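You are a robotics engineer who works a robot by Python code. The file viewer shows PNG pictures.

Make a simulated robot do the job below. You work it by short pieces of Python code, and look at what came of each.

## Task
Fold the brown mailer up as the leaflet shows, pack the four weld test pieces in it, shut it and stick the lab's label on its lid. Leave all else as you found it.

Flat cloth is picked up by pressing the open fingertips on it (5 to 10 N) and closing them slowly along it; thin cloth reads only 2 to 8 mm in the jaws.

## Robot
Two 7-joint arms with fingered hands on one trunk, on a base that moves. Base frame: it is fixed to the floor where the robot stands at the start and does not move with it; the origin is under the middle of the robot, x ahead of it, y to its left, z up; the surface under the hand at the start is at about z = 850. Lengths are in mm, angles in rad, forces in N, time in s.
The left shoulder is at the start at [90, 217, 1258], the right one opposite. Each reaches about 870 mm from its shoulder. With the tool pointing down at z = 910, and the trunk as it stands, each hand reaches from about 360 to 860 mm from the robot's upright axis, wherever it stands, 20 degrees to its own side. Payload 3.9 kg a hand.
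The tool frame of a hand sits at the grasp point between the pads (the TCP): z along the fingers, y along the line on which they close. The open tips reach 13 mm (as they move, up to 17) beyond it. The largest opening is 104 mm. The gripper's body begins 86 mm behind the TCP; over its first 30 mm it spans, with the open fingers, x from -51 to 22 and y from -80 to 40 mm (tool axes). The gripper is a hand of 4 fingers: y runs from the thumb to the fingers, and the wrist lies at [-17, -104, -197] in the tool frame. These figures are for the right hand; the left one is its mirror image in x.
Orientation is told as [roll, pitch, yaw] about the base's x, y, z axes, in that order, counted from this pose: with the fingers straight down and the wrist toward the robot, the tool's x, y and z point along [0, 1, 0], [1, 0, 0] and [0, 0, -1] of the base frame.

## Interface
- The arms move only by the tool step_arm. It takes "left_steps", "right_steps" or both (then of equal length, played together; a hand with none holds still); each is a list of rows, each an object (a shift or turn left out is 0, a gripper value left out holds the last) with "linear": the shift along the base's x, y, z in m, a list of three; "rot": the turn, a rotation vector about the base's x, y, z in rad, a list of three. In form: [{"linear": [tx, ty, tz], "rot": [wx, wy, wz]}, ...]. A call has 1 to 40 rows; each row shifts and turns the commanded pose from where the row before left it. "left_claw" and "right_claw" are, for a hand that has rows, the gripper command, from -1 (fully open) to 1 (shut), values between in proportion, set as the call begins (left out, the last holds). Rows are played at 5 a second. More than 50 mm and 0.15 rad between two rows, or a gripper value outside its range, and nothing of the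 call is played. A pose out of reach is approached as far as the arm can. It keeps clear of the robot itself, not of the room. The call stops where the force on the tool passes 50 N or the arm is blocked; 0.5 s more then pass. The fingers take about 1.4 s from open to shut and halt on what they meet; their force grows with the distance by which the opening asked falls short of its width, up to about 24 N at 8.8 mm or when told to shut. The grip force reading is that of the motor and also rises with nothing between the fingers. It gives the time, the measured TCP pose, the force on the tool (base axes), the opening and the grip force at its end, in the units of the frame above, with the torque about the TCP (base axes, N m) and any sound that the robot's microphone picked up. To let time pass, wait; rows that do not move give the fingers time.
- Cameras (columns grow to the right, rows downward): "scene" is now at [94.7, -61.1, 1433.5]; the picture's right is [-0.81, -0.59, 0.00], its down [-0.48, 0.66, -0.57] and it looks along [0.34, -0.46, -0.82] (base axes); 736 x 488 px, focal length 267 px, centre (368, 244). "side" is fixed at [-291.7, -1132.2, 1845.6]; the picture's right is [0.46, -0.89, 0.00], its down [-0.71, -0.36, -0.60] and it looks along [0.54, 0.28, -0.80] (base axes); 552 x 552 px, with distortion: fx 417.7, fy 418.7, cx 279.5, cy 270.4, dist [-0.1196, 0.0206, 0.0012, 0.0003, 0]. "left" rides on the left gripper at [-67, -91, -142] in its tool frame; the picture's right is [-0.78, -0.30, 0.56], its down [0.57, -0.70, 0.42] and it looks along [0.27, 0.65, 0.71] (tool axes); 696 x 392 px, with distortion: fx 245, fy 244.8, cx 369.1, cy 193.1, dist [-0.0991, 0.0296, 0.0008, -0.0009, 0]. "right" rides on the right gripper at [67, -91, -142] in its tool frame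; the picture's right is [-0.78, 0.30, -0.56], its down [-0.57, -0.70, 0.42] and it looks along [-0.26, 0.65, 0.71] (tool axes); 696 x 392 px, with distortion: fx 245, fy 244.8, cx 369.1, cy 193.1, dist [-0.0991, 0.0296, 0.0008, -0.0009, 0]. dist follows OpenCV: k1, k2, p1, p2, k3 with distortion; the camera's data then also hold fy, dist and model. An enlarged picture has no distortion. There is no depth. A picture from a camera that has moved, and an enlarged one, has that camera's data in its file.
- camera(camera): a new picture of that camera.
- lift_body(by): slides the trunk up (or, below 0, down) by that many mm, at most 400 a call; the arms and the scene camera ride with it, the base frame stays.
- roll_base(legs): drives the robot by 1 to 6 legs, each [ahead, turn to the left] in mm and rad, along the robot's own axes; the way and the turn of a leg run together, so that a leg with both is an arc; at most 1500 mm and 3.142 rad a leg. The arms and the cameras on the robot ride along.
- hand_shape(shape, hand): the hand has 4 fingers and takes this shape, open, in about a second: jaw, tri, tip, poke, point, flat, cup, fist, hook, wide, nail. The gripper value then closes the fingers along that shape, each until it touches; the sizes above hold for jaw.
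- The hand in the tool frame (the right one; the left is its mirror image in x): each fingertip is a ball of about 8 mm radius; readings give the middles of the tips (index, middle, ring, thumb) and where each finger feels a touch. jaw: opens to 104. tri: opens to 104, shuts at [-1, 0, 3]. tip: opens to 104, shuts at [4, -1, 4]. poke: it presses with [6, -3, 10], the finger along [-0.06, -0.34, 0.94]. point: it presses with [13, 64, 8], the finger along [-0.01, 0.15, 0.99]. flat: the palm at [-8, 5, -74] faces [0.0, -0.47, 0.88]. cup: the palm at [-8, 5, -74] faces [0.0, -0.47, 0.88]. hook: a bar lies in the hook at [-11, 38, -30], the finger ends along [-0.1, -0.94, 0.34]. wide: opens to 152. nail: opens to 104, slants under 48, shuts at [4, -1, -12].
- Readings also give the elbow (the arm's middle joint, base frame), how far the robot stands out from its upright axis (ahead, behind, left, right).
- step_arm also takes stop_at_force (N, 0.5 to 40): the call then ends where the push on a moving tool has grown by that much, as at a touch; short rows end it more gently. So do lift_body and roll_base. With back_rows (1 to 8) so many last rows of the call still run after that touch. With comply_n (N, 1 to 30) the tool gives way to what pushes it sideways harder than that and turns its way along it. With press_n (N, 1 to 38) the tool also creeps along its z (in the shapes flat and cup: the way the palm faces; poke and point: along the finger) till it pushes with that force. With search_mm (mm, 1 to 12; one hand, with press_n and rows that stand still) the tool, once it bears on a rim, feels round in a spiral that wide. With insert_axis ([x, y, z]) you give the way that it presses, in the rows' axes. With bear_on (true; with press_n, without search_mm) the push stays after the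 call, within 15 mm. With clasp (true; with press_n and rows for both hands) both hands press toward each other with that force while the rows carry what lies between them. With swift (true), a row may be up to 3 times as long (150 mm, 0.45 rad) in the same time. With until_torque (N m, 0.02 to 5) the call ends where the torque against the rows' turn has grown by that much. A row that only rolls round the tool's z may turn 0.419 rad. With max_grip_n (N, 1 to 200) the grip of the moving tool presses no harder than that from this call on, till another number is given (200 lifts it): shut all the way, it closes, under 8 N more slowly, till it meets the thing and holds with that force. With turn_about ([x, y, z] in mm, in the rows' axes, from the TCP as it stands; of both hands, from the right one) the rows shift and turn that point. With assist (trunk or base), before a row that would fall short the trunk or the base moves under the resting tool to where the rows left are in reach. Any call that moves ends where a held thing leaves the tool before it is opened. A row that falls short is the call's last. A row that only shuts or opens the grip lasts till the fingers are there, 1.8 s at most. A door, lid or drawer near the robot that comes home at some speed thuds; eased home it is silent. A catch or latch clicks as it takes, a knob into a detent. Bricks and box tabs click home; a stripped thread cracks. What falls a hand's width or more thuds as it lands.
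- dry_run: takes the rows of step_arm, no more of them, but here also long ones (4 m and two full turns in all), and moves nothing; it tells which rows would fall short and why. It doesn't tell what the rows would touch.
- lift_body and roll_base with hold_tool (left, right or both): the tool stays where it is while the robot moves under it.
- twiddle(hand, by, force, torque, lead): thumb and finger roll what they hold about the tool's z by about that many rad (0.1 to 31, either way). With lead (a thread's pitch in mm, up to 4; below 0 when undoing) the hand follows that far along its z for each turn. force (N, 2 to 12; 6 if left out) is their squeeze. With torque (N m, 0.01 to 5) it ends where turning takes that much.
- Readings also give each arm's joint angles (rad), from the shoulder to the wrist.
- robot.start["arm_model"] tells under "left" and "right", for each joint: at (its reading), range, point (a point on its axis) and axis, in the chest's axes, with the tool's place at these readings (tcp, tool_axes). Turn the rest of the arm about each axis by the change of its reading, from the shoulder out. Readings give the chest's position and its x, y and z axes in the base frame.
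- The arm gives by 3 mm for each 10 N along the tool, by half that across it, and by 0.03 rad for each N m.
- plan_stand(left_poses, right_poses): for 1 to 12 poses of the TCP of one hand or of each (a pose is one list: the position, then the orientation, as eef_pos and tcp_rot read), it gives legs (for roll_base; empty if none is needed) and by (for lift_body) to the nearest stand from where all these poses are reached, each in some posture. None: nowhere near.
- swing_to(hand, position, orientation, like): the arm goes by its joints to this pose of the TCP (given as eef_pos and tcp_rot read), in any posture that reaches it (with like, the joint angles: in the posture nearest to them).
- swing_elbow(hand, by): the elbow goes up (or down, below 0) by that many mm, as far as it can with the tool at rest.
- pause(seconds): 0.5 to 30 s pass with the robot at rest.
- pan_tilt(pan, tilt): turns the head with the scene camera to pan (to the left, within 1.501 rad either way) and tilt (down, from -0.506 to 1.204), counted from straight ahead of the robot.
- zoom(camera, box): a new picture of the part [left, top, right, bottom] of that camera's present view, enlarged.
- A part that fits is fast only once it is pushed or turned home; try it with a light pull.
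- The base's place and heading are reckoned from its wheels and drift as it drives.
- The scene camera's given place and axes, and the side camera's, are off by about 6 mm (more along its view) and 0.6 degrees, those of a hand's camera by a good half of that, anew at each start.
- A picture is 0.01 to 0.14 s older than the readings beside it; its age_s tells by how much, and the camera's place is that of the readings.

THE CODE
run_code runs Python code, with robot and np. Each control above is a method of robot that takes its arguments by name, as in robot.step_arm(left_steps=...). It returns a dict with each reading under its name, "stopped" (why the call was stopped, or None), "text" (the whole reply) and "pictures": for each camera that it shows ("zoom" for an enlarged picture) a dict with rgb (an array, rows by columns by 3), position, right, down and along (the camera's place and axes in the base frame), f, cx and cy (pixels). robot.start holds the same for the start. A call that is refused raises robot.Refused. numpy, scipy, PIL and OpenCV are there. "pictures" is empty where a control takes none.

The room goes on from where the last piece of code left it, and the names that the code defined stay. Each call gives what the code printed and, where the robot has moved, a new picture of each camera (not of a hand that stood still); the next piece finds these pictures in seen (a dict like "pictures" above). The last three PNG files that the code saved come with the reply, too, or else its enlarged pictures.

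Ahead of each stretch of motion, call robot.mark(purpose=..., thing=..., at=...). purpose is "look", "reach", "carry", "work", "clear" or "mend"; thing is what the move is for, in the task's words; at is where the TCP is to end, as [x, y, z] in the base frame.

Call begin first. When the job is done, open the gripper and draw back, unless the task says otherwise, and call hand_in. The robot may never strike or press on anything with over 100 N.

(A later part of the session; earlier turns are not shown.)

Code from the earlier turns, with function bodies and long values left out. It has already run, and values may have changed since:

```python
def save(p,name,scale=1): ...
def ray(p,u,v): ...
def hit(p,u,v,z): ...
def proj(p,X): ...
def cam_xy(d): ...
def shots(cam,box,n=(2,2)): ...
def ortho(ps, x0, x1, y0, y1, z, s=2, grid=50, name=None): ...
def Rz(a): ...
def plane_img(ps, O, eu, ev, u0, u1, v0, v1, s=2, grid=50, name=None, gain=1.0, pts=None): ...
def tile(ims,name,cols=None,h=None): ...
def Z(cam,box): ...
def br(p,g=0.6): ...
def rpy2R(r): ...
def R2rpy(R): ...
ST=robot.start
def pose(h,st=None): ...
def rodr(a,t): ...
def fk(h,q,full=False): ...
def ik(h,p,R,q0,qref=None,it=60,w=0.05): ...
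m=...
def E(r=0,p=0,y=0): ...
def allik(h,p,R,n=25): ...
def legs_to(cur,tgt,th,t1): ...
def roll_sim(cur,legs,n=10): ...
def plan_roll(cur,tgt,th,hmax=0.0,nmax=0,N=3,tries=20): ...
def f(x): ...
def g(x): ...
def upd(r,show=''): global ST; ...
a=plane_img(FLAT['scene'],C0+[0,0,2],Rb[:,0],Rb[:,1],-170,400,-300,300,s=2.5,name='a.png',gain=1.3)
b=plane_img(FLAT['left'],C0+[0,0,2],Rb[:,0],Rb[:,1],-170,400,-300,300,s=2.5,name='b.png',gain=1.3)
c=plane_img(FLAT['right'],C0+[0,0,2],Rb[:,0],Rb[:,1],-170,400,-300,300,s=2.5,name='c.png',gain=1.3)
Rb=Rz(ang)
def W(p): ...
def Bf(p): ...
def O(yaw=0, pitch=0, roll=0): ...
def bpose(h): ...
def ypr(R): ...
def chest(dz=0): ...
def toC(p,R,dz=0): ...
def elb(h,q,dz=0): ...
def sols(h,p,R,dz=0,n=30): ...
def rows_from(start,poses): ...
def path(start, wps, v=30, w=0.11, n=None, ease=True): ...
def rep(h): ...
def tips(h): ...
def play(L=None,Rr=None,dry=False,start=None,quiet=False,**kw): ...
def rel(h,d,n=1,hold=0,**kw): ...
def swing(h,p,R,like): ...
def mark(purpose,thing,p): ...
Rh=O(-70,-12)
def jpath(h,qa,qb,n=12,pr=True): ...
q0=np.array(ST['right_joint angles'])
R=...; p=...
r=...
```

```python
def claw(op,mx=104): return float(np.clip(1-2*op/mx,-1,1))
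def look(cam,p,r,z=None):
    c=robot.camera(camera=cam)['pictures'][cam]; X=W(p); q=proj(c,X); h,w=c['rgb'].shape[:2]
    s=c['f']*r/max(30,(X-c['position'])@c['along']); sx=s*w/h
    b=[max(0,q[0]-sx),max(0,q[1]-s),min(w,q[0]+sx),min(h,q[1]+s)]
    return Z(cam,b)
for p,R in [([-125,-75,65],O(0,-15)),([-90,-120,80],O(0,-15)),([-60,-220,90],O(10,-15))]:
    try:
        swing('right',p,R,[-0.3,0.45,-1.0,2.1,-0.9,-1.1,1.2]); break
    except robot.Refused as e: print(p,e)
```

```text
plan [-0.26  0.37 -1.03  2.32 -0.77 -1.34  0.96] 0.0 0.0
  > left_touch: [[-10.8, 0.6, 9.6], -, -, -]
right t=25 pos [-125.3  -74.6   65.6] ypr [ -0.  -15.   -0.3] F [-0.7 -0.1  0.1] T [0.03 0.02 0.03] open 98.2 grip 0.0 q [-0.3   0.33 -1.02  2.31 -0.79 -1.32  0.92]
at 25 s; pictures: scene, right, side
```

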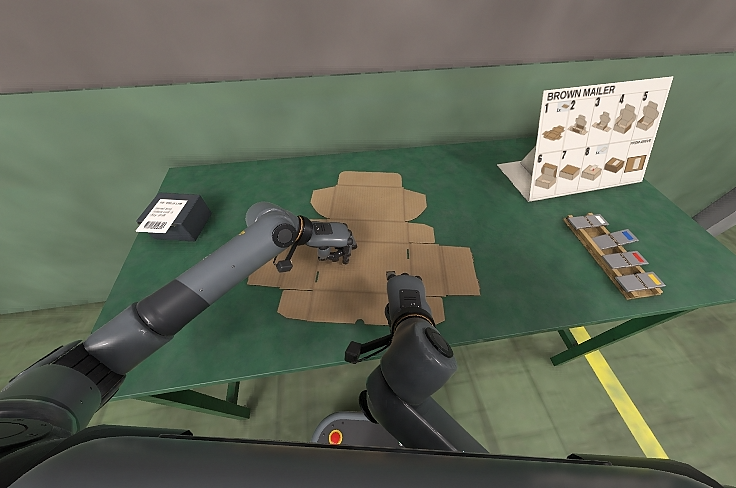

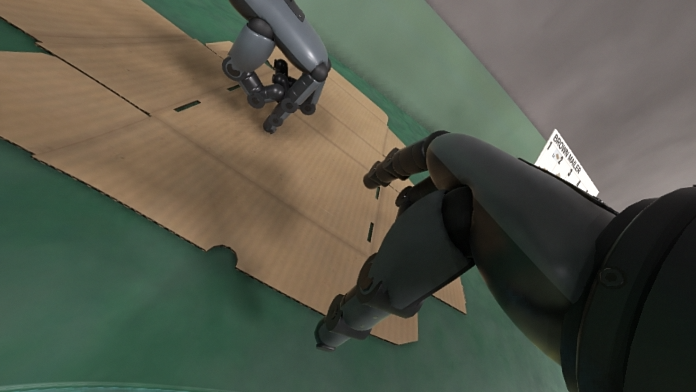

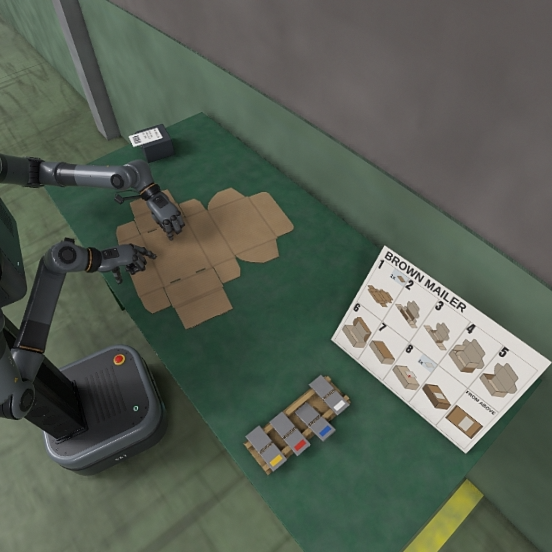

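```python
rep('left'); print(ST['left_fingertips'],tips('left').round(1))
mark('reach','brown mailer front wall',[-150,-70,10])
play(None,path(bpose('right'),[([-150,-72,38],O(0,-15))],n=6),right_claw=claw(38))
print(ST['right_fingertips'],tips('right').round(1))
rep('left'); print(ST['left_fingertips'])
t=tips('right'); m=(t[0]+t[3])/2
a=look('right',m,45); b=look('side',m,110); c=look('left',m,90); d=look('right',tips('left')[0]+[0,0,30],70)
tile([br(a,.6),br(b,.6),br(c,.6),br(d,.6)],'a.png',2)
p,R=pose('right'); plane_img([a],p+R@[3,0,0],-R[:,2],R[:,1],-30,60,-60,60,s=8,grid=10,gain=2,name='b.png')
```

```text
left t=25 pos [12.6 46.8 12.6] ypr [-69.9 -12.2  -0. ] F [-0.6  0.8 12.3] T [-0.09  0.12 -0.02] open 0.4 grip 0.1 q [ 0.29  0.76 -0.58  1.96  1.23 -0.94 -0.57]
[[-6.3, -2.7, 2.2], [12.3, -3.2, -45.6], [30.4, -6.9, -54.6], [-5.9, -3.8, -40.2]] [[ 5.9 46.7  9.9]
 [19.8 63.  56.5]
 [34.9 74.4 64.5]
 [ 2.8 56.2 51.1]]
  > left_touch: [[-11.4, 0.1, 11.0], -, -, -]
right t=27 pos [-149.7  -72.1   36.3] ypr [ -0.2 -15.1   0.3] F [-0.6 -0.8  0.5] T [ 0.01  0.01 -0.01] open 36.9 grip 0.1 q [-0.36  0.4  -1.06  2.28 -0.87 -1.24  1.04]
[[9.5, 23.5, -11.6], [-11.3, -3.2, -46.1], [-29.9, -6.9, -54.3], [1.6, -26.5, -12.6]] [[-130.   -62.7   53.7]
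 [-164.8  -83.6   79.9]
 [-170.5 -102.2   86.8]
 [-178.5  -70.5   41.6]]
left t=27 pos [12.5 46.9 13. ] ypr [-70.  -12.2   0. ] F [-0.8  0.5 13.1] T [-0.06  0.15 -0.05] open 0.4 grip 0.1 q [ 0.29  0.76 -0.58  1.96  1.23 -0.94 -0.57]
[[-6.7, -1.7, 2.4], [12.3, -3.2, -45.6], [30.4, -6.9, -54.6], [-6.6, -3.3, -39.7]]
at 27 s; pictures: scene, right, side, a.png, b.png
```

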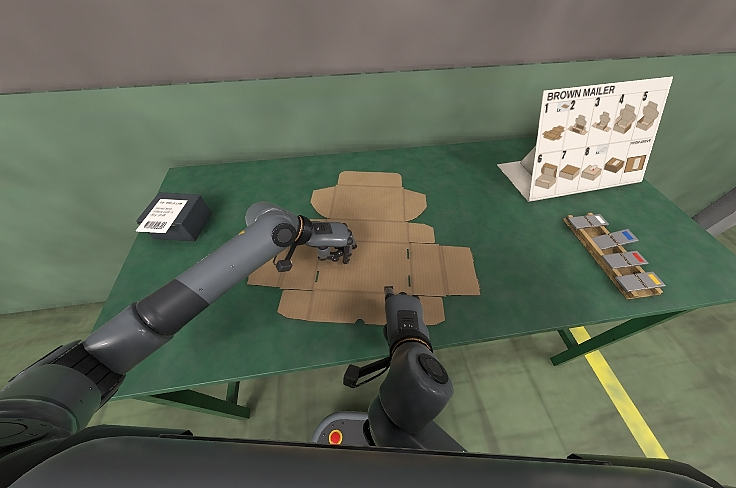

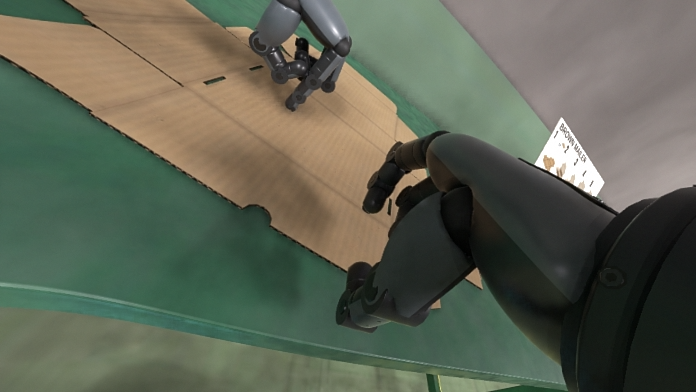

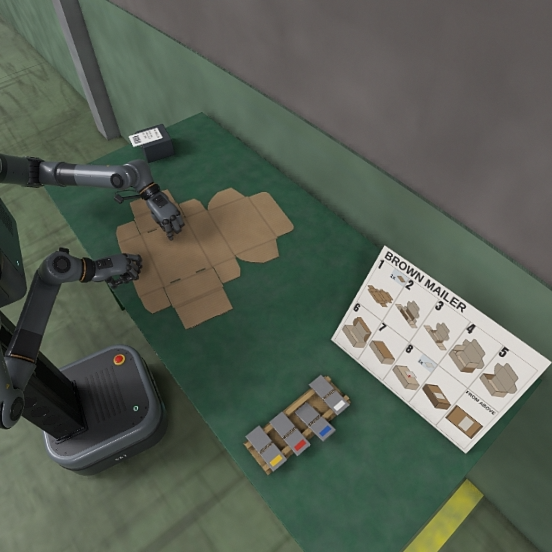

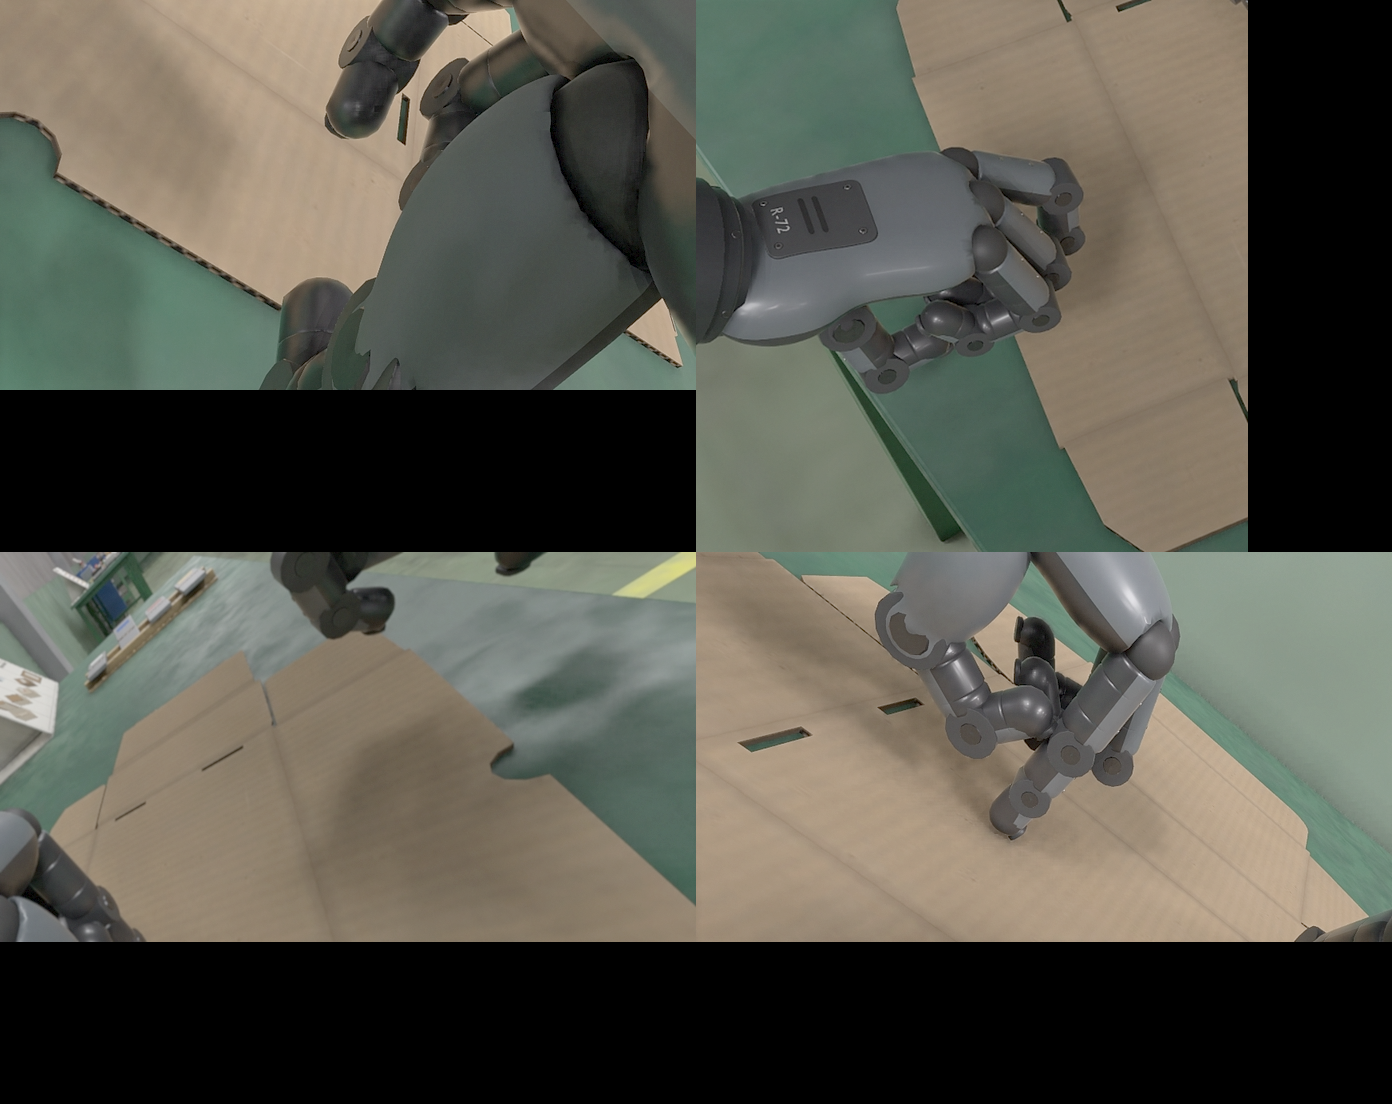

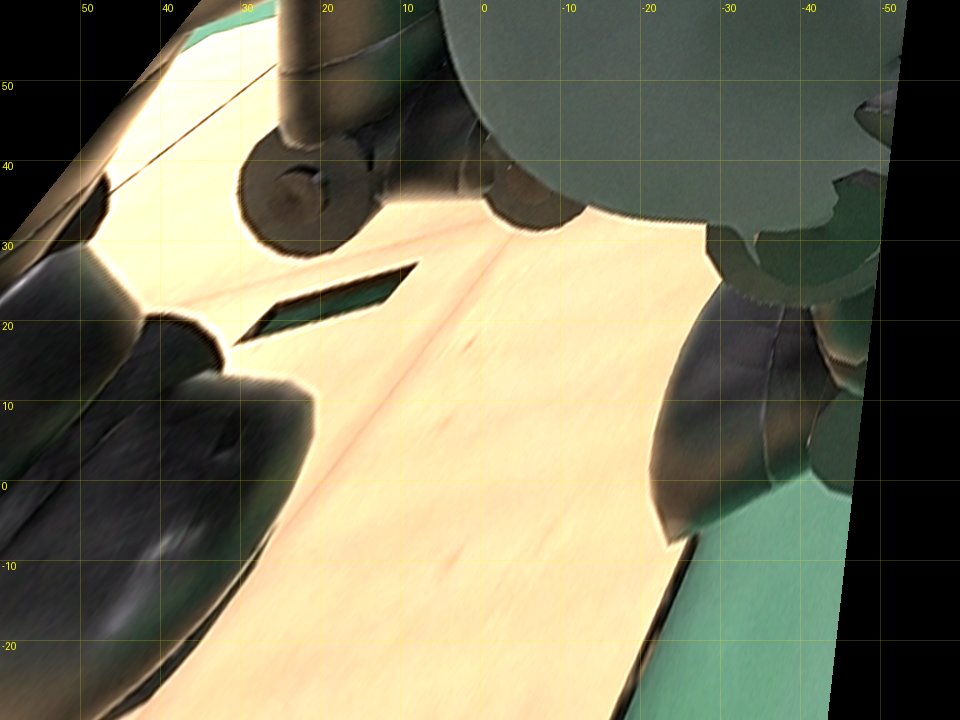

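```python
t=tips('right')
b=look('side',t[3]+[0,0,10],60)
p,R=pose('right'); i1=plane_img([b],p+R@[-5,0,0],-R[:,2],R[:,1],-20,70,-75,60,s=7,grid=10,gain=1.6)
a=look('right',t[3]+[0,0,0],35)
tile([i1,br(b,.55),br(a,.5)],'a.png',2)
```

```text
at 27 s; pictures: a.png
```

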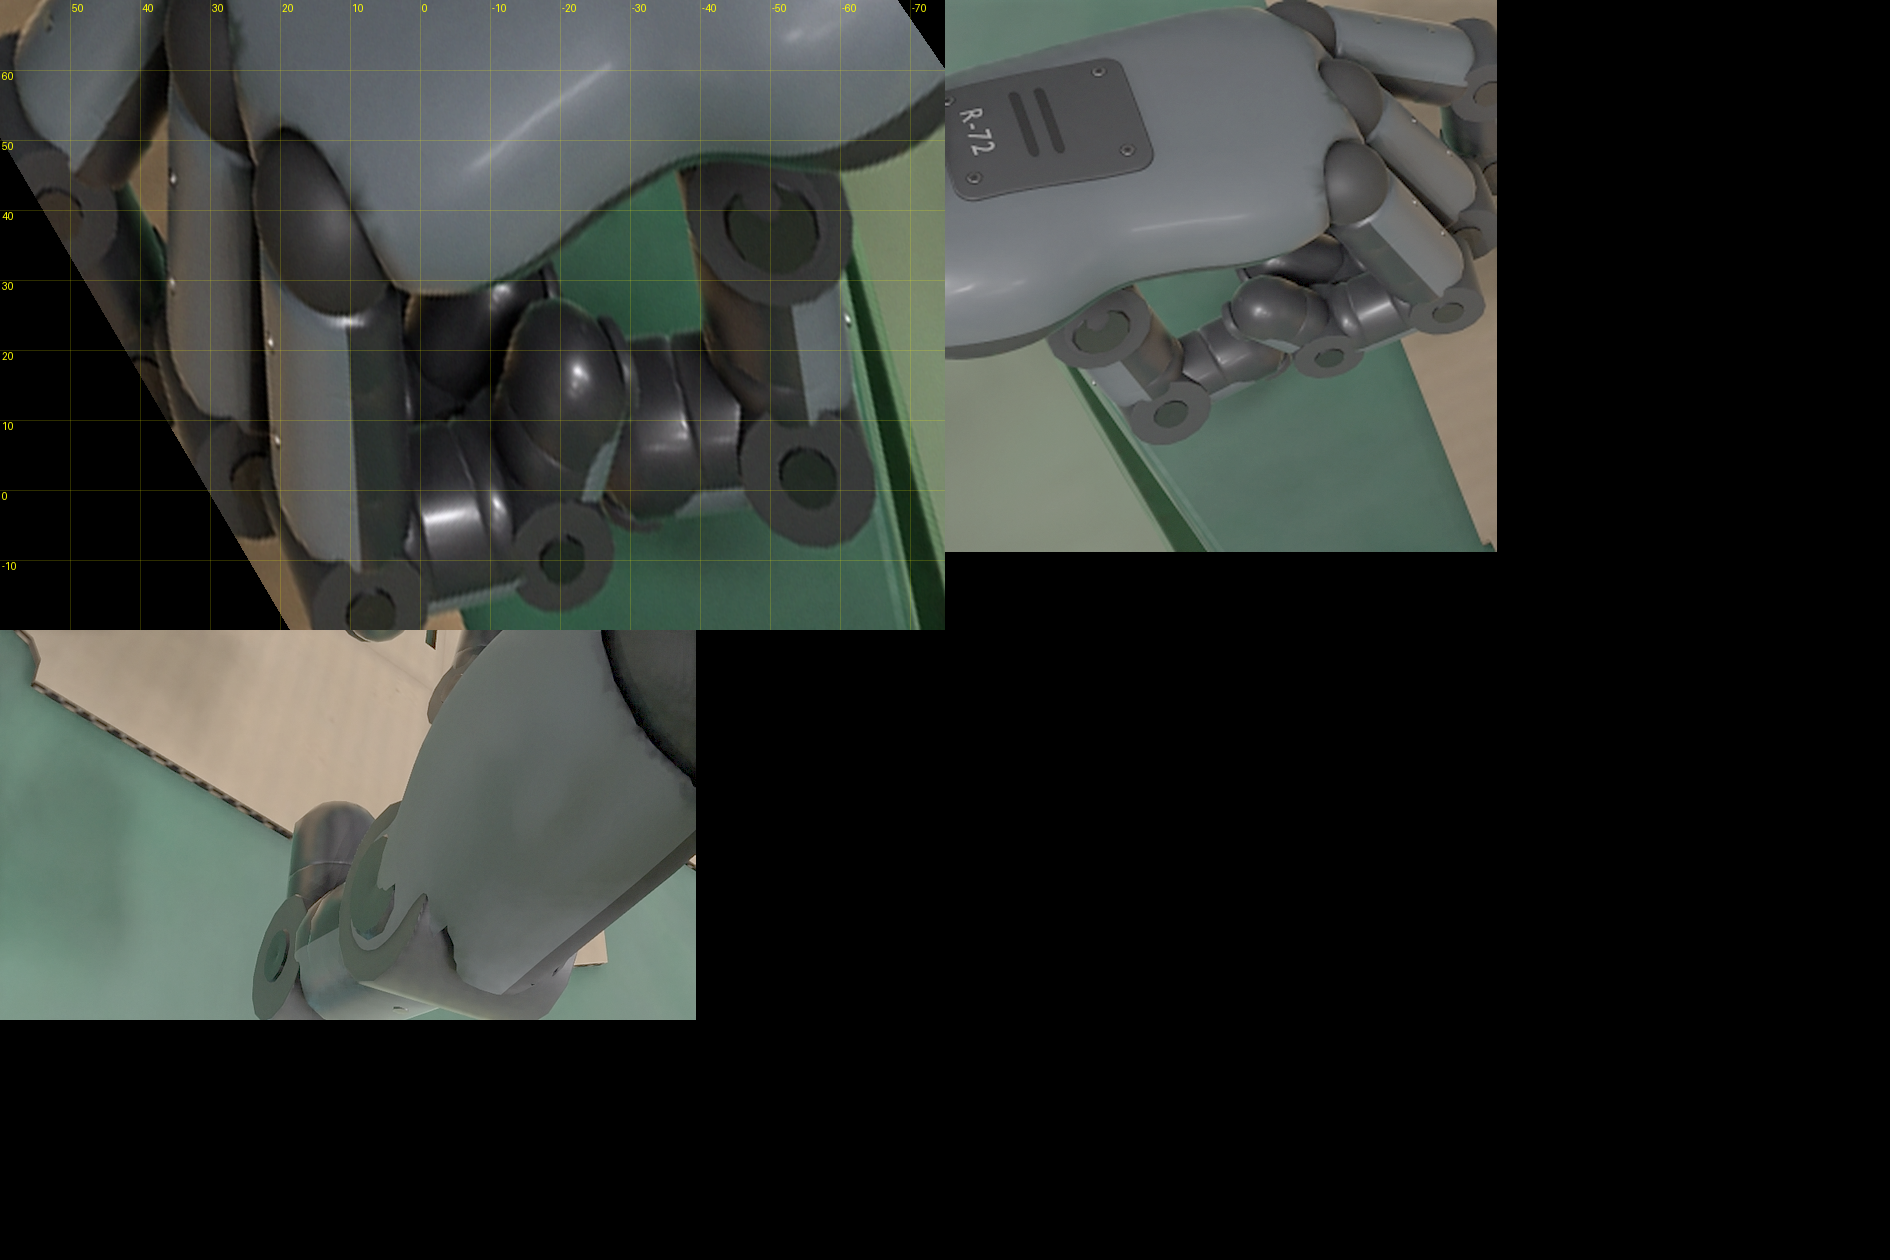

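```python
def bmap(cam,u0,u1,v0,v1,z,s=3,name=None,n=(2,2),gain=1.3,grid=20):
    c=robot.camera(camera=cam)['pictures'][cam]; h,w=c['rgb'].shape[:2]
    G=np.array([W([u,v,z]) for u in np.linspace(u0,u1,12) for v in np.linspace(v0,v1,12)])
    D=G-c['position']; ok=(D@c['along'])>0.5*np.linalg.norm(D,axis=1); q=proj(c,G[ok])
    box=[max(4,q[:,0].min()),max(4,q[:,1].min()),min(w-4,q[:,0].max()),min(h-4,q[:,1].max())]
    ps=[c]+shots(cam,box,n)
    return plane_img(ps,W([0,0,z]),Rb[:,0],Rb[:,1],u0,u1,v0,v1,s=s,name=name,gain=gain,grid=grid)
a=bmap('right',-180,90,-140,140,2.5); b=bmap('left',-180,90,-140,140,2.5)
tile([a,b],'a.png')
```

```text
at 27 s; pictures: a.png
```

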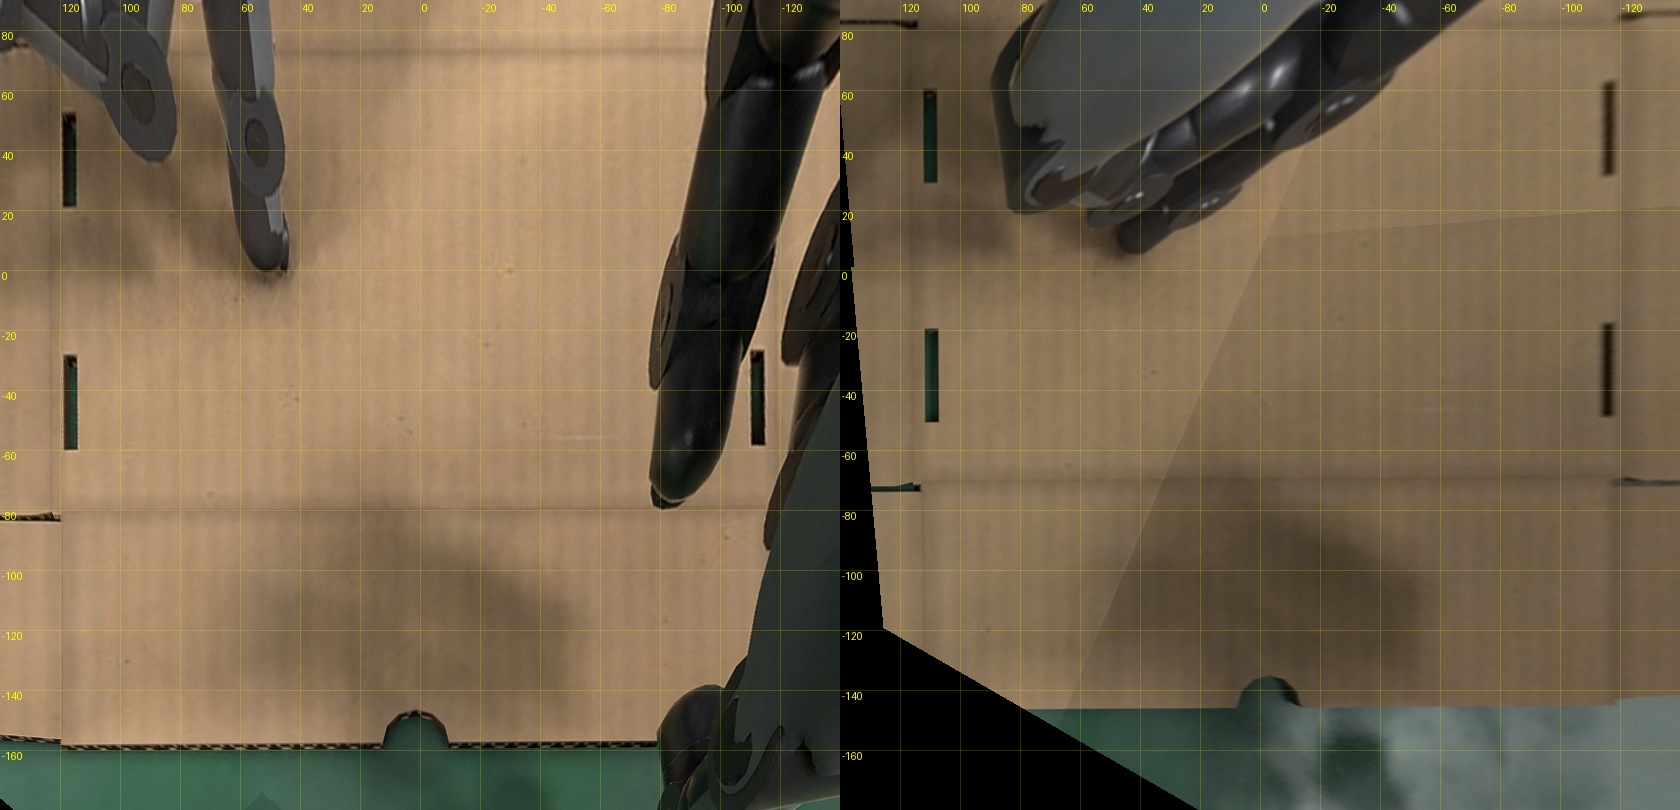

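```python
def at(tipl,p,R): return (np.asarray(p,float)-R@np.asarray(tipl,float),R)   # TCP pose that puts a tool-frame point at p
TH=np.array(ST['right_fingertips'][3]); Rs=O(0,-5)
ps=path(bpose('right'),[at(TH,[-172,-70,17],Rs)],v=12)
r=play(None,ps,dry=True)
play(None,ps)
r=rel('right',[0,0,-14],n=7,stop_at_force=1.5); print(ST['right_fingertips'],tips('right').round(1))
```

```text
every row is in reach
right fingertips at the last pose, as now bent (base frame): [[167.0, -432.0, 872.0], [132.0, -433.0, 904.0], [117.0, -446.0, 911.0], [121.0, -411.0, 869.0]]
  > left_touch: [[-11.2, 1.8, 11.4], -, -, -]
right t=28 pos [-142.9  -71.     8. ] ypr [ 0.5 -5.  -0.1] F [-1.2 -0.6 -1.1] T [ 0.03 -0.03 -0.01] open 37.6 grip 0.0 q [-0.31  0.32 -1.    2.24 -0.65 -1.34  0.92]
STOPPED: stopped in row 7 (right hand): the force on the tool changed by as much as was asked; the commanded pose now lies on the row's line, as far along as the tool got
  > left_touch: [[-11.2, 2.1, 10.5], -, -, -]
  > right_touch: [-, -, -, [2.9, -29.6, -4.9]]
right t=30 pos [-145.   -71.7   -2.3] ypr [ 0.5 -5.  -0.1] F [0.4 0.3 1.5] T [-0.    0.06 -0.04] open 37.7 grip 0.1 q [-0.32  0.33 -0.99  2.22 -0.66 -1.31  0.93]
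[[9.5, 25.4, -12.4], [-10.4, -2.8, -44.9], [-29.7, -7.5, -53.1], [0.3, -28.2, -13.3]] [[-120.8  -62.    12.3]
 [-151.6  -82.1   42.2]
 [-156.9 -101.5   50. ]
 [-174.2  -71.6    8.5]]
at 30 s; pictures: scene, right, side
```

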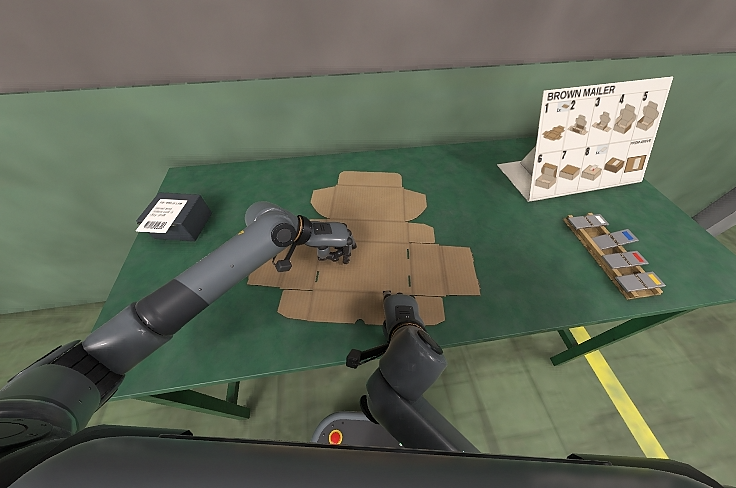

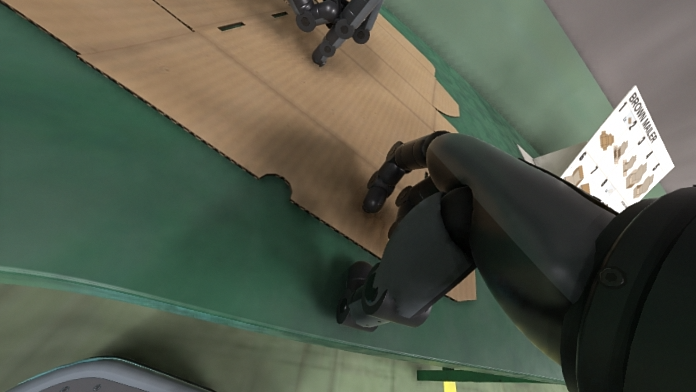

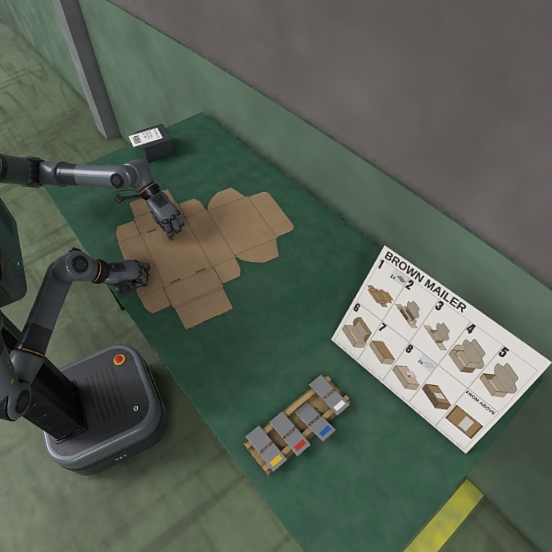

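```python
mark('work','brown mailer front wall',[-120,-71,0])
r=rel('right',[24,0,0],n=10,press_n=2.5,stop_at_force=6); print(ST['right_fingertips'],tips('right').round(1))
a=look('right',[-150,-50,5],50); b=look('side',[-140,-90,5],80)
tile([br(a,.7),br(b,.7)],'a.png',2)
```

```text
STOPPED: stopped in row 10 (right hand): the force on the tool changed by as much as was asked; the commanded pose now lies on the row's line, as far along as the tool got
  > left_touch: [[-11.6, 3.5, 12.4], -, -, -]
  > right_touch: [-, -, -, [-1.0, -26.6, -4.4]]
right t=32 pos [-127.2  -72.3   -2.1] ypr [ 0.4 -4.9  0. ] F [-1.3 -0.4  1.2] T [-0.02 -0.    0.02] open 37.7 grip 0.0 q [-0.28  0.3  -0.96  2.19 -0.61 -1.31  0.9 ]
[[9.5, 25.4, -12.4], [-10.4, -2.8, -44.9], [-29.7, -7.5, -53.1], [0.3, -28.2, -13.3]] [[-103.   -62.6   12.4]
 [-133.8  -82.7   42.4]
 [-139.  -102.    50.2]
 [-156.5  -72.2    8.7]]
at 33 s; pictures: scene, right, side, a.png
```

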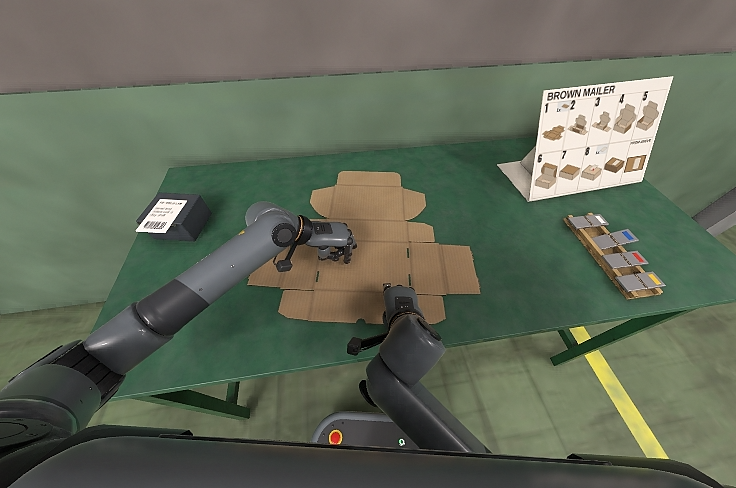

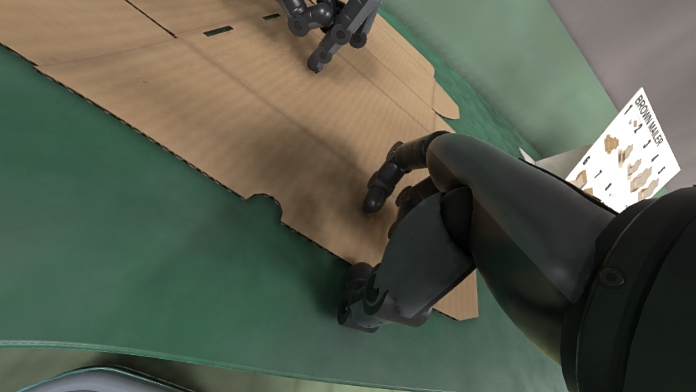

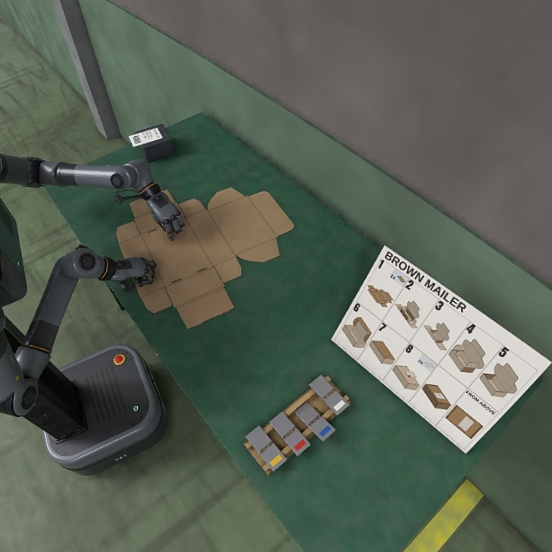

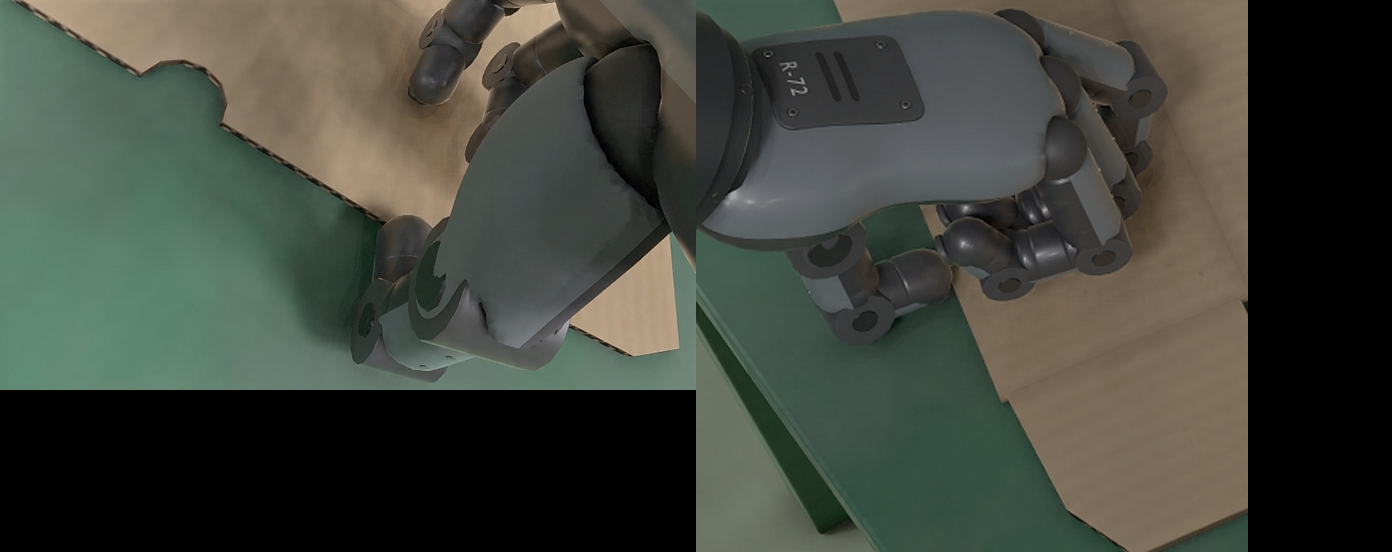

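```python
t=tips('right')
a=look('right',t[0],16); b=look('side',t[3]+[4,-4,0],30); c=look('left',t[3],40); d=look('left',t[0],30)
tile([br(a,.5),br(b,.5),br(c,.5),br(d,.5)],'a.png',2)
save(robot.camera(camera='left')['pictures']['left'],'b.png')
a=bmap('right',-180,90,-140,140,2.5,name='c.png')
rep('left'); print(tips('left').round(1))
```

```text
left t=32 pos [13.9 48.2 13.5] ypr [-70.  -12.2   0.1] F [-0.6  1.4 12.2] T [-0.1   0.1  -0.02] open 0.4 grip 0.1 q [ 0.29  0.76 -0.57  1.96  1.23 -0.94 -0.57]
[[ 8.5 44.5 10.4]
 [21.1 64.4 57.4]
 [36.2 75.7 65.4]
 [ 3.3 56.9 51.3]]
at 33 s; pictures: a.png, b.png, c.png
```

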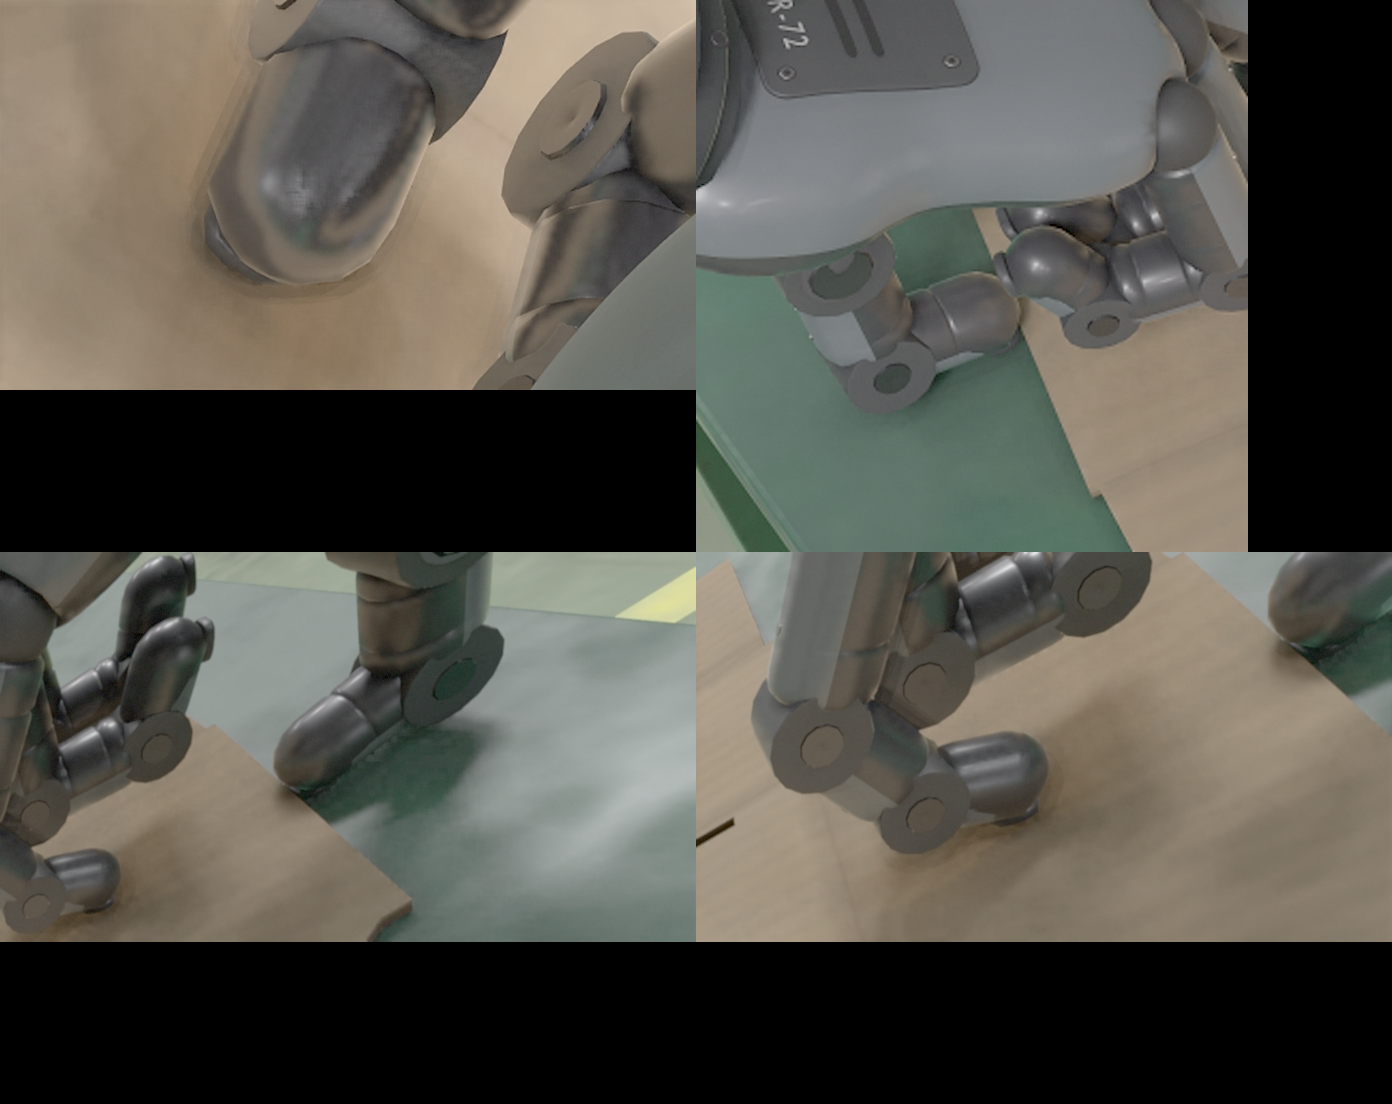

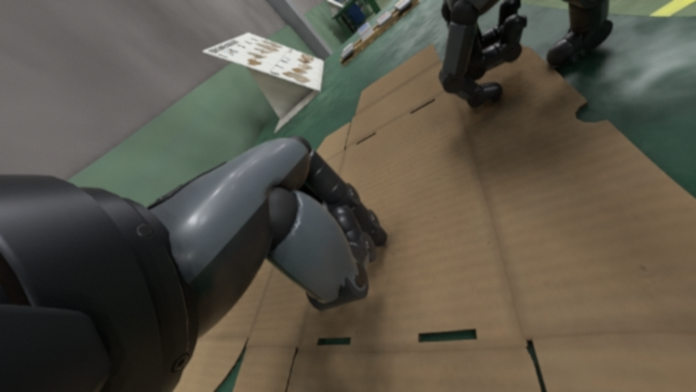

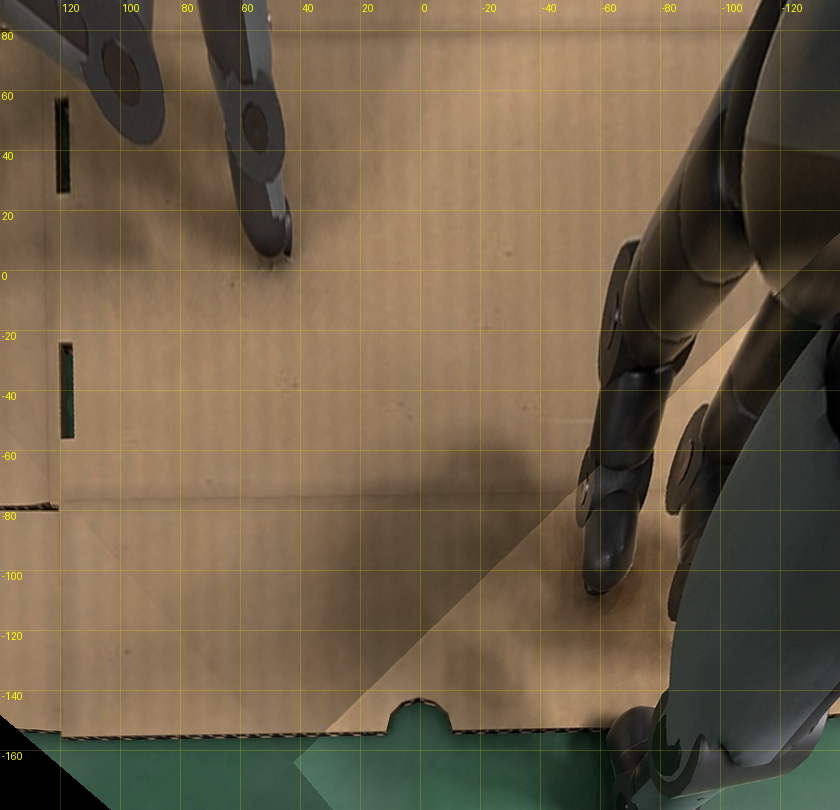

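```python
p,R=bpose('right')
D=[(0.8,0),(1.5,0.3),(1.9,1.5),(2.2,3.5),(2.6,6),(3.1,9),(3.8,12),(4.6,15)]
r=play(None,[(p+[du,0,dz],R) for du,dz in D]); print(ST['right_fingertips'],tips('right').round(1)); rep('left')
t=tips('right')
a=look('right',[-150,-50,5],50); b=look('side',t[3]+[4,-20,0],70); c=look('left',t[3],60)
tile([br(a,.7),br(b,.7),br(c,.7)],'a.png',2)
```

```text
> left_touch: [[-11.1, 3.1, 10.8], -, -, -]
right t=35 pos [-122.4  -72.8   12.9] ypr [ 0.4 -5.  -0. ] F [0.3 0.7 0.7] T [ 0.01 -0.    0.01] open 38.0 grip 0.2 q [-0.26  0.28 -0.95  2.22 -0.6  -1.36  0.87]
[[9.5, 25.4, -12.4], [-10.4, -2.8, -44.9], [-29.7, -7.5, -53.1], [1.1, -26.5, -14.3]] [[ -98.3  -63.1   27.5]
 [-129.1  -83.2   57.4]
 [-134.3 -102.5   65.1]
 [-150.1  -71.8   24.8]]
left t=35 pos [14.2 47.  11.9] ypr [-69.8 -12.3   0.1] F [ 0.6  1.5 13. ] T [-0.13  0.08 -0.03] open 0.4 grip 0.0 q [ 0.29  0.76 -0.58  1.96  1.23 -0.94 -0.57]
at 35 s; pictures: scene, right, side, a.png
```

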